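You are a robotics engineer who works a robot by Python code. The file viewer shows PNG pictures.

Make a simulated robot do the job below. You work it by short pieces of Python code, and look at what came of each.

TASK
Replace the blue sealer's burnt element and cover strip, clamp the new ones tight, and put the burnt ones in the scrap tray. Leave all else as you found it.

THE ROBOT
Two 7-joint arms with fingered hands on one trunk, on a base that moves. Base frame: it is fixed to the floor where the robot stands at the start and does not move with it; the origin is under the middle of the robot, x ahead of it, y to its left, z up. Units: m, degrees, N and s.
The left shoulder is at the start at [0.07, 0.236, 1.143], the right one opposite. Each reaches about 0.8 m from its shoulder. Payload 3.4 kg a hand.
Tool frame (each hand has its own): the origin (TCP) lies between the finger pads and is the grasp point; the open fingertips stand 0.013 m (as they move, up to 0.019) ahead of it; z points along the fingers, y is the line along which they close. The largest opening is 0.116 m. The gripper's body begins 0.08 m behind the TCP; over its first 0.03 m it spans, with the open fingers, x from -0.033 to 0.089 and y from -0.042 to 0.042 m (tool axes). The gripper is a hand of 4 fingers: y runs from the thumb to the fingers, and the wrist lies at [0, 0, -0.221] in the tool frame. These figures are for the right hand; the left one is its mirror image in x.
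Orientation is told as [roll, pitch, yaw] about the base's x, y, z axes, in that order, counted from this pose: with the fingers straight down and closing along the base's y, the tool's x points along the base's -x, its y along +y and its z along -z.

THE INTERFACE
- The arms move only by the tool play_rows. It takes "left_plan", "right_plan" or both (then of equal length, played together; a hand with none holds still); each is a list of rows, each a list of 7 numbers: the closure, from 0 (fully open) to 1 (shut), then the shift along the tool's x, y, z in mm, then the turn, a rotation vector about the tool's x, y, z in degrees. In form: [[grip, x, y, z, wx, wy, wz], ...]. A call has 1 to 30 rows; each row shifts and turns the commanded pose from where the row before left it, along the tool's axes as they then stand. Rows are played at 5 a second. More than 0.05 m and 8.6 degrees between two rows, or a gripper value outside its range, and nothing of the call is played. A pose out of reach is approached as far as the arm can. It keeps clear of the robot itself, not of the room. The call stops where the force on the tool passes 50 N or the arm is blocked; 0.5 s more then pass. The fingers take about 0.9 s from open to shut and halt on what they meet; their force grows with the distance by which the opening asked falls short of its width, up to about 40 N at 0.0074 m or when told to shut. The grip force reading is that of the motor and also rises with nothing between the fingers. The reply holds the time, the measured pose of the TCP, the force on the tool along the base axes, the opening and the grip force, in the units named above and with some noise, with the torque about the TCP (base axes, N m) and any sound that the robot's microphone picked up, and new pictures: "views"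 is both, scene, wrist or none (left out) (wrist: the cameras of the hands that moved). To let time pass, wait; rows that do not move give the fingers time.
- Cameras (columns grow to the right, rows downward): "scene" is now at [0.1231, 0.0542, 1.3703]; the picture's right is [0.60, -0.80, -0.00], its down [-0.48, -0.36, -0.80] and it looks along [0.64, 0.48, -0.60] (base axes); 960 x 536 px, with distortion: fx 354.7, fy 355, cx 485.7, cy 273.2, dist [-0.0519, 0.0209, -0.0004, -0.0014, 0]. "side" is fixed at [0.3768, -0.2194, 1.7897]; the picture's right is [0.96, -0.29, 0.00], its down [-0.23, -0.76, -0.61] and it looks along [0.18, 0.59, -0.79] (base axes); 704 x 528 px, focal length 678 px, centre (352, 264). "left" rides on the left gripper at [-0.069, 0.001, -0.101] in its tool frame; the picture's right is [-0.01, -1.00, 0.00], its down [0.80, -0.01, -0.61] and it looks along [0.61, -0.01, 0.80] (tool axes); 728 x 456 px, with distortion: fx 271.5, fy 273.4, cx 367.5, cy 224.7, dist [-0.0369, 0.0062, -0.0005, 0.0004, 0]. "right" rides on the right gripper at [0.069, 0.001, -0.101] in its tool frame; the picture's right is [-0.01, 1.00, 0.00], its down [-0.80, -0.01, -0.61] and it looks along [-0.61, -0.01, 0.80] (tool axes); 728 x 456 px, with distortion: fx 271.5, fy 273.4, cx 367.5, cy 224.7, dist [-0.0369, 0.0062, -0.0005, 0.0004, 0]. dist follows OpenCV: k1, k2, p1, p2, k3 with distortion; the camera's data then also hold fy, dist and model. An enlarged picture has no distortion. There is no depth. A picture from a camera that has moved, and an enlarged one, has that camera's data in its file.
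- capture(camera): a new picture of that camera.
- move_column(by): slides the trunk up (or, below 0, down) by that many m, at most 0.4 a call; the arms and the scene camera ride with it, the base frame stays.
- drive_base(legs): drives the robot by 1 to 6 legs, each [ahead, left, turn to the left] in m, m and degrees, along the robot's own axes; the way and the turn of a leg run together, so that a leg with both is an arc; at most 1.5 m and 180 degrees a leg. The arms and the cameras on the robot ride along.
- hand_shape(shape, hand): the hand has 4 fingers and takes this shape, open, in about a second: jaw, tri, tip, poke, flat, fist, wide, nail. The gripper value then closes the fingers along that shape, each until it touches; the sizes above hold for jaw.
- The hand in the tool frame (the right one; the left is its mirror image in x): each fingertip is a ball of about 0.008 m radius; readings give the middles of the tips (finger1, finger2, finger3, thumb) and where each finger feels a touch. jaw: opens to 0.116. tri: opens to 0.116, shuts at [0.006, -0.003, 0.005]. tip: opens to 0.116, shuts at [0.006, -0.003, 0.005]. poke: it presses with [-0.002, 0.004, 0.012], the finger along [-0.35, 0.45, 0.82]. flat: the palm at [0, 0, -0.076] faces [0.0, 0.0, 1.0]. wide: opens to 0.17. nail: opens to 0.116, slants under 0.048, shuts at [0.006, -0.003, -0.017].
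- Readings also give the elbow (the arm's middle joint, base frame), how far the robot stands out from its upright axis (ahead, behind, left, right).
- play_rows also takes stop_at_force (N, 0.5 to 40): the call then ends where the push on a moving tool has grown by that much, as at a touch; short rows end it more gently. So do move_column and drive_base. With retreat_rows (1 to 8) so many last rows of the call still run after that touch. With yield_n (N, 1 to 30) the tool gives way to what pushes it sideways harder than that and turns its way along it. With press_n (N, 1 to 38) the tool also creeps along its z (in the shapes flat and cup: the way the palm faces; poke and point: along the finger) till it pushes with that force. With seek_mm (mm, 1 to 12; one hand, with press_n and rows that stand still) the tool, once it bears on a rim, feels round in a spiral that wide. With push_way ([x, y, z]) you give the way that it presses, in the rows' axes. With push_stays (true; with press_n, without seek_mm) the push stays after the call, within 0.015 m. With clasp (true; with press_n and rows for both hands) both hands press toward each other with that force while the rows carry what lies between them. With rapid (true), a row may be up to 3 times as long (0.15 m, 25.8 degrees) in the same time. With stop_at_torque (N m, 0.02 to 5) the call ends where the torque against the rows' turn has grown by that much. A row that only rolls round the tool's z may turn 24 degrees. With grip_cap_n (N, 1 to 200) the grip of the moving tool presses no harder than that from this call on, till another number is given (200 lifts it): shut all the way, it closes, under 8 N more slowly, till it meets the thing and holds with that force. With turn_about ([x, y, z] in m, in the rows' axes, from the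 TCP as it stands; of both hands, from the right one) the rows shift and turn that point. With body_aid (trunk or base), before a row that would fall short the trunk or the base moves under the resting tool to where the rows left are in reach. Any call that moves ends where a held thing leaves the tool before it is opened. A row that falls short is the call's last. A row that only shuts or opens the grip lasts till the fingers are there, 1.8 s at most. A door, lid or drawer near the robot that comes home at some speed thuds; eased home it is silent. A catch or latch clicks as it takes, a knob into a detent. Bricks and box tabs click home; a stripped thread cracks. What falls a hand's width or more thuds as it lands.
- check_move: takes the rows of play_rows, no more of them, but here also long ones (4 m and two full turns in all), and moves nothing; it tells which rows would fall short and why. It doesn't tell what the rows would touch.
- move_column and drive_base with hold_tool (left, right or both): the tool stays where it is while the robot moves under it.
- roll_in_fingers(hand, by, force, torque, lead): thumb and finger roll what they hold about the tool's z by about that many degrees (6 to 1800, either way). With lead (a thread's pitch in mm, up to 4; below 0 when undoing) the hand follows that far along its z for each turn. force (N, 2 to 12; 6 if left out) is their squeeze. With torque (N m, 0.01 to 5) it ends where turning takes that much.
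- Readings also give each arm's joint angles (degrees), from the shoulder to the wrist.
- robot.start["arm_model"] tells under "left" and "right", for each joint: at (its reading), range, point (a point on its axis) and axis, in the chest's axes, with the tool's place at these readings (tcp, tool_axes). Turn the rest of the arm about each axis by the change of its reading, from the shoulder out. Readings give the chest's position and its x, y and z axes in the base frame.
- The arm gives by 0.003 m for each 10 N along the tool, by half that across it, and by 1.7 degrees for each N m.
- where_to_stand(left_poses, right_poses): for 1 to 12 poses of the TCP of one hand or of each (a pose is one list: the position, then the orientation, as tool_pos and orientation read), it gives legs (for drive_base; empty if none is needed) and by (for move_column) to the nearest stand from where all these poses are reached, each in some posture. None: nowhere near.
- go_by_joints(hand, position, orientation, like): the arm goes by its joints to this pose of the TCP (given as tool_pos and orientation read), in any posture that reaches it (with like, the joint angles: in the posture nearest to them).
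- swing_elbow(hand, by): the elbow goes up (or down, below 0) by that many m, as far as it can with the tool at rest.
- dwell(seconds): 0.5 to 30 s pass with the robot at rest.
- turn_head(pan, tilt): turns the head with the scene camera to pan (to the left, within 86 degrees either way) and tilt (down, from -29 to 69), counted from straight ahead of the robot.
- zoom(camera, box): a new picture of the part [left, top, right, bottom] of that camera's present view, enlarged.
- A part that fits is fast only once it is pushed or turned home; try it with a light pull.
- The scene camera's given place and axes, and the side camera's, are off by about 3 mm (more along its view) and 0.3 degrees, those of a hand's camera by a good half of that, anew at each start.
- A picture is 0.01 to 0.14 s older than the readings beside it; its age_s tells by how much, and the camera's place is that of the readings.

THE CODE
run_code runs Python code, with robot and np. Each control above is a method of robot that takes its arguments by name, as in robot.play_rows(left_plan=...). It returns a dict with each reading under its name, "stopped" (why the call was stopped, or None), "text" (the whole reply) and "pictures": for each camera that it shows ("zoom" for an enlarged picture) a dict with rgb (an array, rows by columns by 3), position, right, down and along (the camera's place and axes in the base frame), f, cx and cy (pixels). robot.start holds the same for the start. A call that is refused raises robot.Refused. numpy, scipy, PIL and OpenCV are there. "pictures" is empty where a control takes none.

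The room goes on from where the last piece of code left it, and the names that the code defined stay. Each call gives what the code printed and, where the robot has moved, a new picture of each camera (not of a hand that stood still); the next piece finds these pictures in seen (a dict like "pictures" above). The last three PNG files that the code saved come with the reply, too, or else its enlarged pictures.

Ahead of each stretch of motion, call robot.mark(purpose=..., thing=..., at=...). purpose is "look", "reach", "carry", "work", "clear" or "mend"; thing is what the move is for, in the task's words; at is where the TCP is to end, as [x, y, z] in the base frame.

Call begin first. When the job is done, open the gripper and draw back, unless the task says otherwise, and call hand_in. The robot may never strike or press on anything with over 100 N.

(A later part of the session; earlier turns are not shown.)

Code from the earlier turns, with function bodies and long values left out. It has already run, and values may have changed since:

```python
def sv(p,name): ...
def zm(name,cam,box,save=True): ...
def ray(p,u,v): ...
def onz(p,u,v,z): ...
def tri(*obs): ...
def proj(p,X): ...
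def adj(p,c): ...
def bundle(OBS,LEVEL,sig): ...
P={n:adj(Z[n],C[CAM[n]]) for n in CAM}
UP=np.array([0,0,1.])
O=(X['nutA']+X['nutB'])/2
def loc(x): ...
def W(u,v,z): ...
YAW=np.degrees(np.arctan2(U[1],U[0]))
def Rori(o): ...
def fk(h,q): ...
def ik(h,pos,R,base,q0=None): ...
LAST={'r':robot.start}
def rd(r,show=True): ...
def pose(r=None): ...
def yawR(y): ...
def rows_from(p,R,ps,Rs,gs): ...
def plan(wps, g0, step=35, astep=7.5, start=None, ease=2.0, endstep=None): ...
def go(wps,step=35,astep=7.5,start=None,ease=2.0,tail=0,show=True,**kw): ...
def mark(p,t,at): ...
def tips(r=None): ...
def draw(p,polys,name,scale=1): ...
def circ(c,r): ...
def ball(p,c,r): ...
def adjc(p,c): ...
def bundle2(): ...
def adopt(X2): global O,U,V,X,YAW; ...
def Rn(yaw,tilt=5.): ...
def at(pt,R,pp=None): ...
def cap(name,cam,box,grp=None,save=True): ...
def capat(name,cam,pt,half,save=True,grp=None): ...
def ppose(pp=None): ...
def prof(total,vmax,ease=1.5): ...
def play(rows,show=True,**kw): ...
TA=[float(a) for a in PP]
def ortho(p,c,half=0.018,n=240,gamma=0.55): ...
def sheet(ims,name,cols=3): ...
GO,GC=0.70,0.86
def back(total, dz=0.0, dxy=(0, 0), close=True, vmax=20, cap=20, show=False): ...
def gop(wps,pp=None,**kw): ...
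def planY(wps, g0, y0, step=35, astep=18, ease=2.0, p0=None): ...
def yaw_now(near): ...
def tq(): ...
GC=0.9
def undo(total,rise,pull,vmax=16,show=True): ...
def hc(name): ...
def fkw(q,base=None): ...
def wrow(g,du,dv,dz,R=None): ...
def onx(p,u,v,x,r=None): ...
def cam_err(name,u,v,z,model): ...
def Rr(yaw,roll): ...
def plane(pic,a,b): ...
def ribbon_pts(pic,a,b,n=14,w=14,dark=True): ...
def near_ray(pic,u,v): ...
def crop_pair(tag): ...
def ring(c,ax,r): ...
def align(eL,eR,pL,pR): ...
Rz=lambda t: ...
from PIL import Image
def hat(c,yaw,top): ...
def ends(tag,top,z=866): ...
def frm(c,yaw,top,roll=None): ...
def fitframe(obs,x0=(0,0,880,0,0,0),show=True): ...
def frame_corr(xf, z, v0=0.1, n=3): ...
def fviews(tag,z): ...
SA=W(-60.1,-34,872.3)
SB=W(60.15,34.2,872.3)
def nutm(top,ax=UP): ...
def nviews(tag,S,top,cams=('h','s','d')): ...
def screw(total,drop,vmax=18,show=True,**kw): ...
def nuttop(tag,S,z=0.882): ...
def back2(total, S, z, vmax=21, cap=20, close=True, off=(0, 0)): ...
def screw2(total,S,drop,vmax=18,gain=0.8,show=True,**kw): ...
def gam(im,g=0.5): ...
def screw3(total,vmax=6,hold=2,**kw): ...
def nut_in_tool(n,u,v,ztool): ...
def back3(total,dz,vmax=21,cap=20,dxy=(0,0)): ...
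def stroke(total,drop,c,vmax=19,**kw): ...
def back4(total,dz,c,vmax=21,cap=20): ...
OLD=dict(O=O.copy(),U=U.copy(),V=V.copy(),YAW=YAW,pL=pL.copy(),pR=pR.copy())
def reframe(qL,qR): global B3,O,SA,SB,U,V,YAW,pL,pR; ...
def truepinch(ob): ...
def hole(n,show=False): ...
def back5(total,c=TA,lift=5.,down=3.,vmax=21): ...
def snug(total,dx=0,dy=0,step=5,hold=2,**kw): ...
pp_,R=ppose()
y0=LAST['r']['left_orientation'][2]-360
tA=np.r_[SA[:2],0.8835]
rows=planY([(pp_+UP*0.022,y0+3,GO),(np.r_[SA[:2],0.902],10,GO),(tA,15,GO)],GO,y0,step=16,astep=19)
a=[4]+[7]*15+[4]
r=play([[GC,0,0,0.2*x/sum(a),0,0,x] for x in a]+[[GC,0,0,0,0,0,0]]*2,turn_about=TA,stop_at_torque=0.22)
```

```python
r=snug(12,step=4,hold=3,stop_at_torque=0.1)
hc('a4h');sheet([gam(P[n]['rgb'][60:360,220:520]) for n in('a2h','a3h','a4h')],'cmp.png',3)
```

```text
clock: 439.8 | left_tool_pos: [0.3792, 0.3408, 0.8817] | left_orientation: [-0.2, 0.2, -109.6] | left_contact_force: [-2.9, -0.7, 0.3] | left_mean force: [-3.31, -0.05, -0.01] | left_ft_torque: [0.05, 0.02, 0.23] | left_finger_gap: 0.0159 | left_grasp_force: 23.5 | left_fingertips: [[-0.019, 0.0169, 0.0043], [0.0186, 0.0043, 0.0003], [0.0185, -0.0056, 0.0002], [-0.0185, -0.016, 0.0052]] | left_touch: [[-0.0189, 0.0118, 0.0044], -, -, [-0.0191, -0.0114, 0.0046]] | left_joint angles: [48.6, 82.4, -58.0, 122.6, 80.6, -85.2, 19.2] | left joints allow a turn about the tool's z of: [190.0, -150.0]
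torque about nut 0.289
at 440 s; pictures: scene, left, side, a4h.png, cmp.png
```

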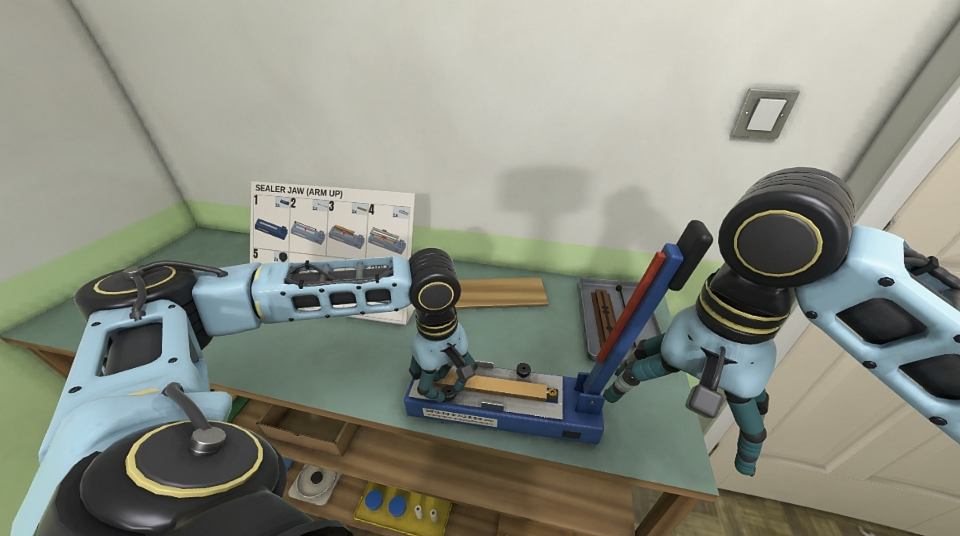

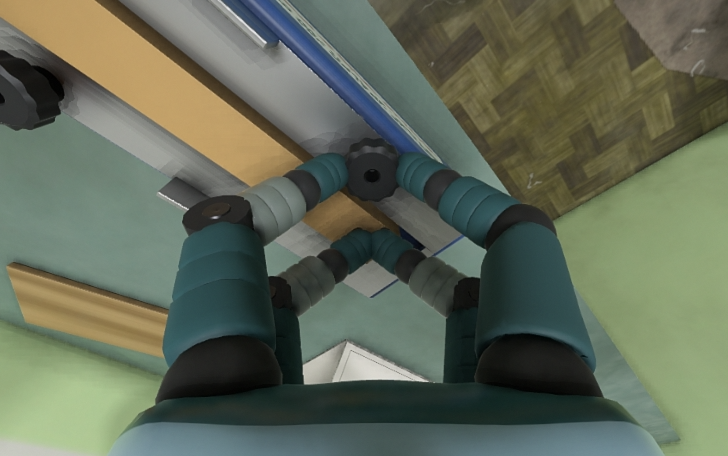

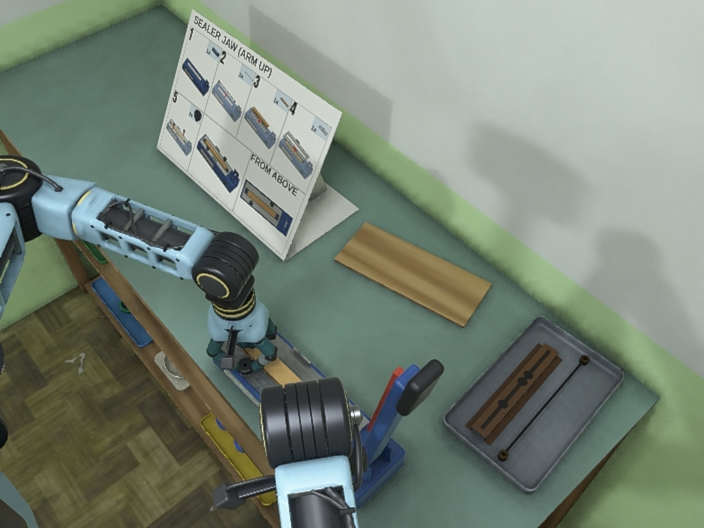

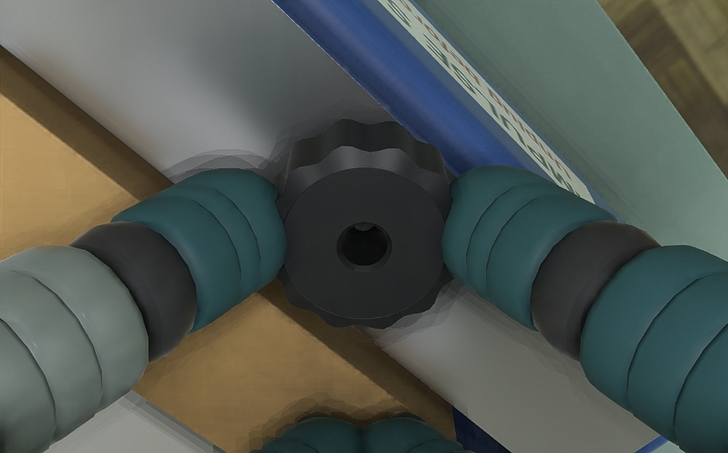

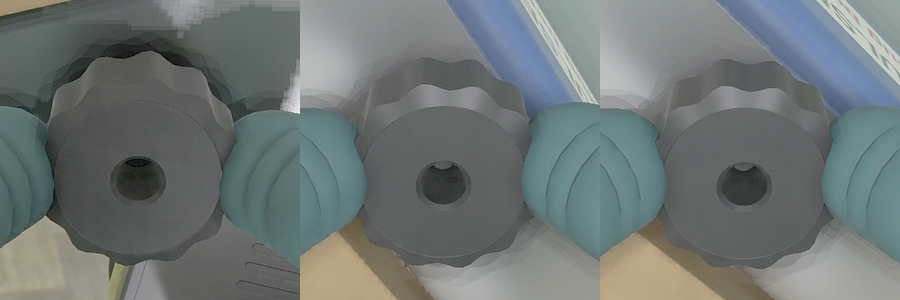

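```python
p,R=pose();home=np.array([0.315,0.43,1.03])
mark('clear','clamp nut',home)
r=play([[0.72,0,0,-1.5,0,0,0]],show=False,grip_cap_n=200)
p,R=pose()
r=go([(p+UP*0.045,R,0.68),(home,yawR(-75),0.0)],step=30)
cap('z1','scene',[395,330,615,450]);cap('z2','side',[195,295,335,400]);cap('z3','side',[430,300,640,500])
```

```text
clock: 443.2 | left_tool_pos: [0.3143, 0.4305, 1.0309] | left_orientation: [0.2, 0.1, -75.0] | left_contact_force: [-0.5, -0.6, 0.3] | left_ft_torque: [0.01, -0.01, -0.01] | left_finger_gap: 0.1143 | left_grasp_force: 0.0 | left_fingertips: [[-0.0195, 0.066, 0.0054], [0.0192, 0.0662, 0.0039], [0.0187, -0.0661, 0.0038], [-0.019, -0.0653, 0.0032]] | left_joint angles: [66.0, 108.1, -52.7, 125.0, 103.9, -97.2, 35.0] | left joints allow a turn about the tool's z of: [200.0, -140.0]
at 443 s; pictures: scene, left, side, z1.png, z2.png, z3.png
```

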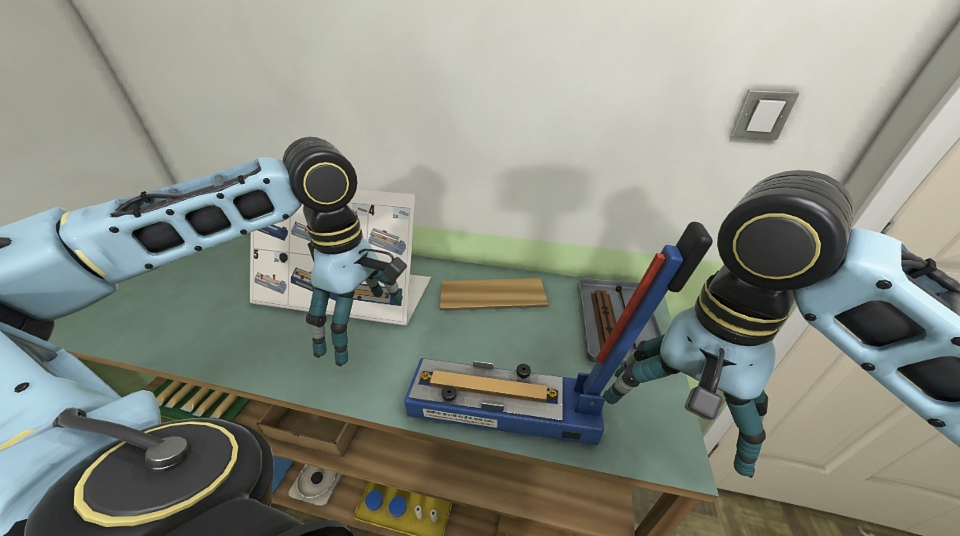

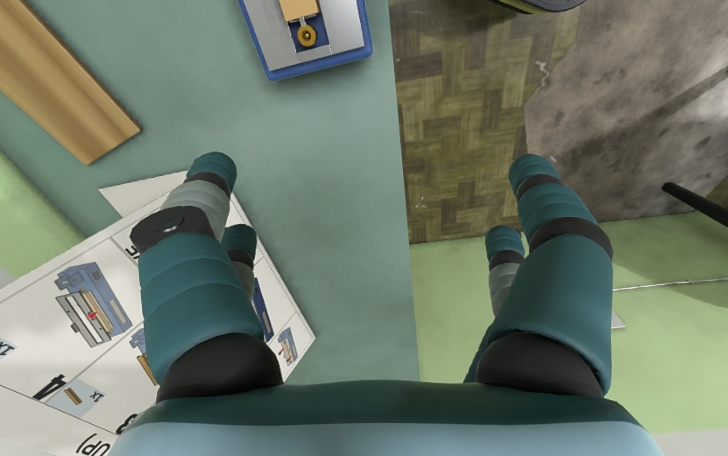

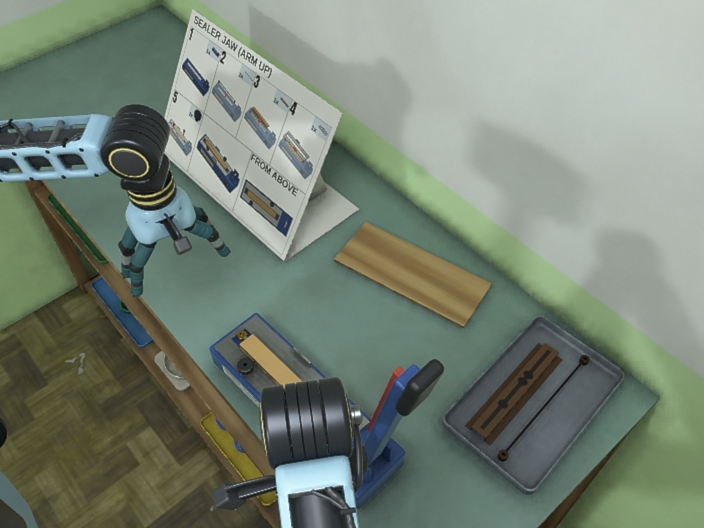

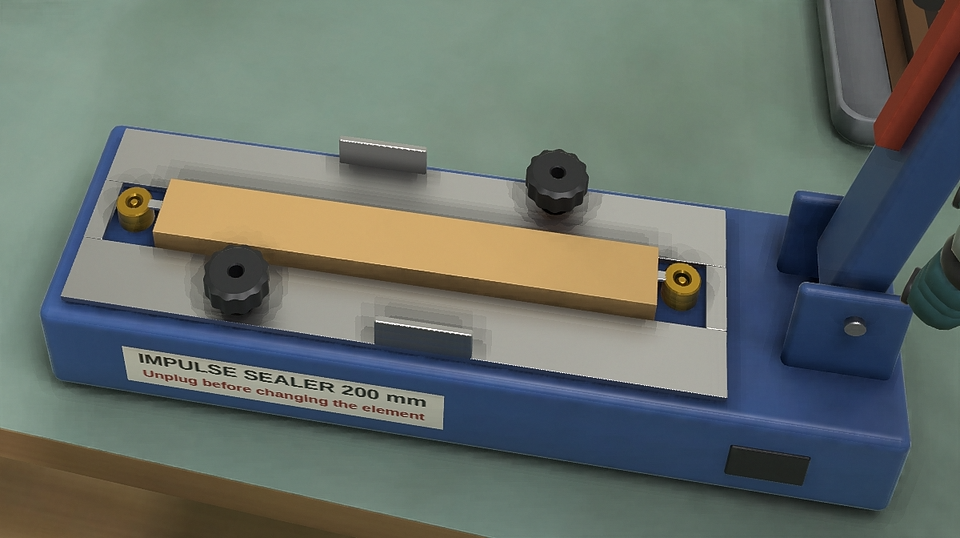

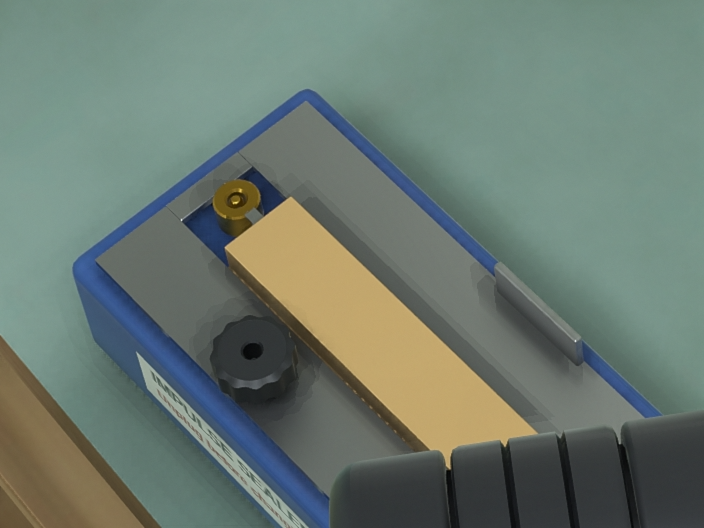

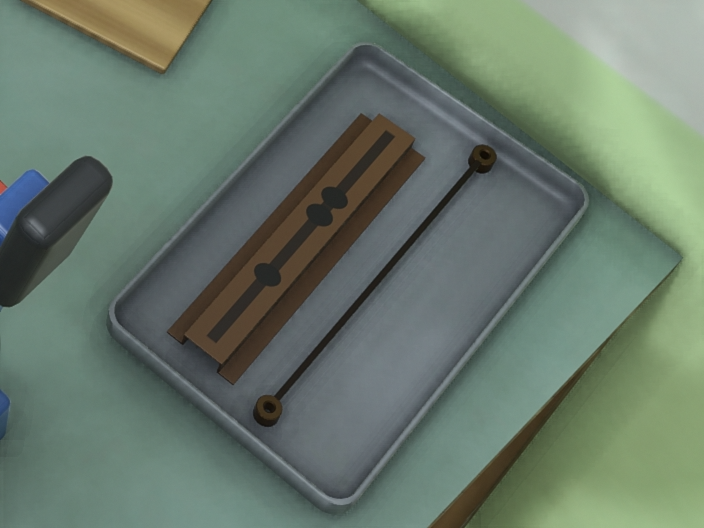

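```python
na=tri((P['z1'],235.5,271),(P['z2'],252.5,350.5));q=tri((P['z1'],134.5,203.5),(P['z2'],236,200.5))
print('nutA',loc(na[0]),na[1],'postL',loc(q[0]),'postR',loc(onz(P['z1'],682,280,0.8669)))
o,d=ray(P['z1'],557.5,173);t=((SB-o)[:2]@d[:2])/(d[:2]@d[:2]);print('nutB',loc(o+t*d))
obs=[('z1',(126,128),(-131.2,42.6,0)),('z1',(61,296),(-131.2,-42.6,0)),('z1',(726,210),(131.2,42.6,0)),('z1',(727,396),(131.2,-42.6,0)),('z2',(306,100),(-131.2,42.6,0)),('z2',(96,261),(-131.2,-42.6,0))]
xf,fp=fitframe(obs,x0=(0,0,860,0,0,0))
print('sealer shift mm',np.linalg.norm(O-OLD['O'])*1000,YAW-OLD['YAW'])
s0=robot.start['pictures']['side']['rgb'];s1_=robot.capture(camera='side')['pictures']['side']['rgb']
Image.fromarray(np.hstack([s0,s1_])).save('before_after.png')
capat('z4','scene',W(0,0,865),75)
```

```text
nutA [-60.6 -33.7 879.4] [np.float64(0.1), np.float64(0.1)] postL [-113.6    0.2  866. ] postR [112.9  -0.1 866.9]
nutB [ 59.9  34.2 879.4]
[  0.06  -0.44 859.96   0.86   0.03  -0.  ] res [-0.   0.2  0.2  0.1 -0.1 -0.2  0.1  0.3 -0.2  0.1  0.2 -0.5]
sealer shift mm 17.80778705360631 3.1892738471060156
at 443 s; pictures: before_after.png, z4.png
```

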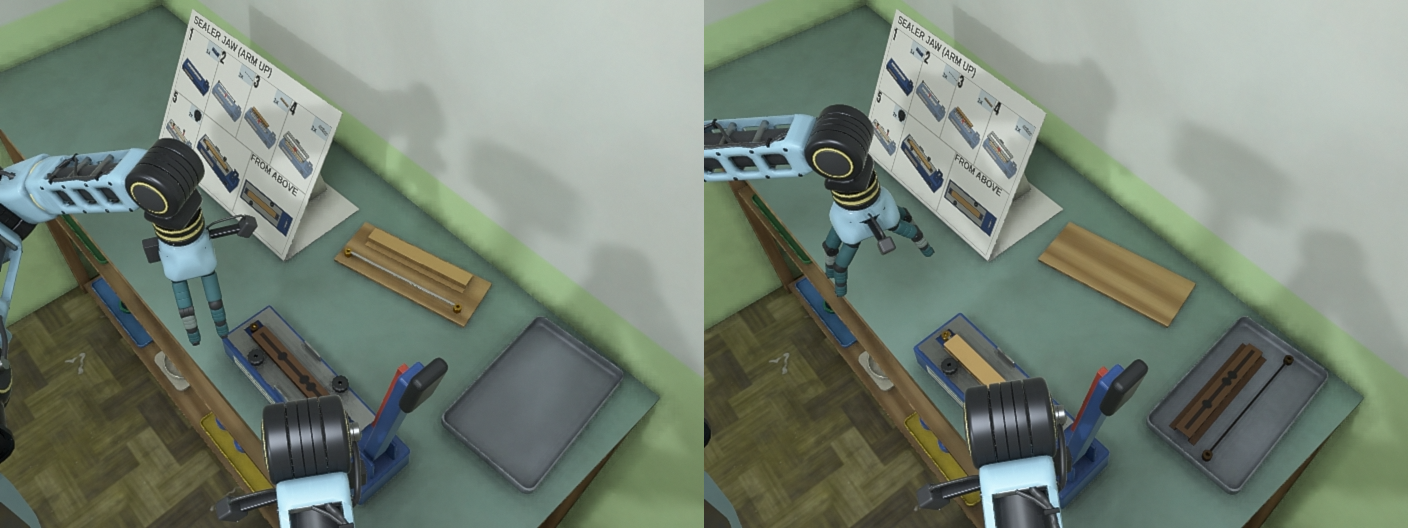

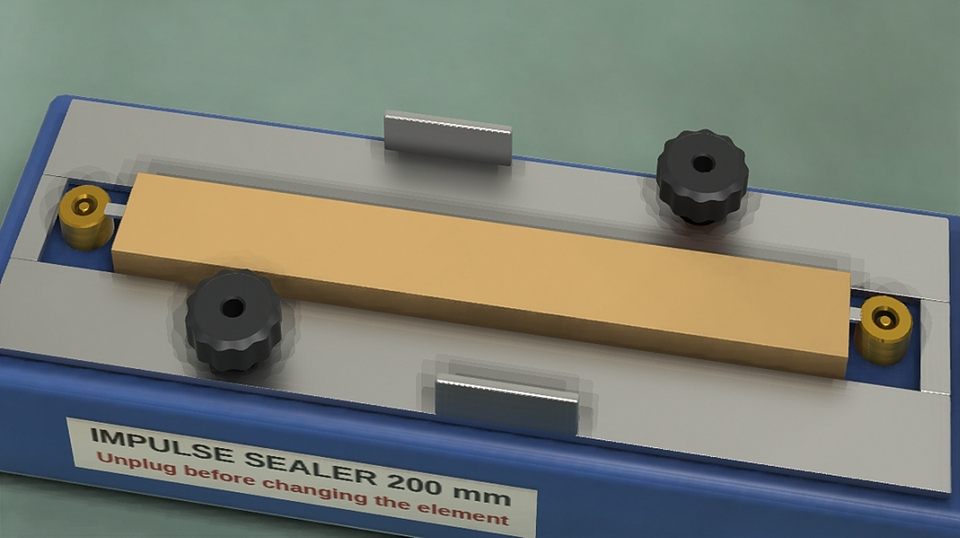

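Request:
hand_in()

```text
Handed in.
```

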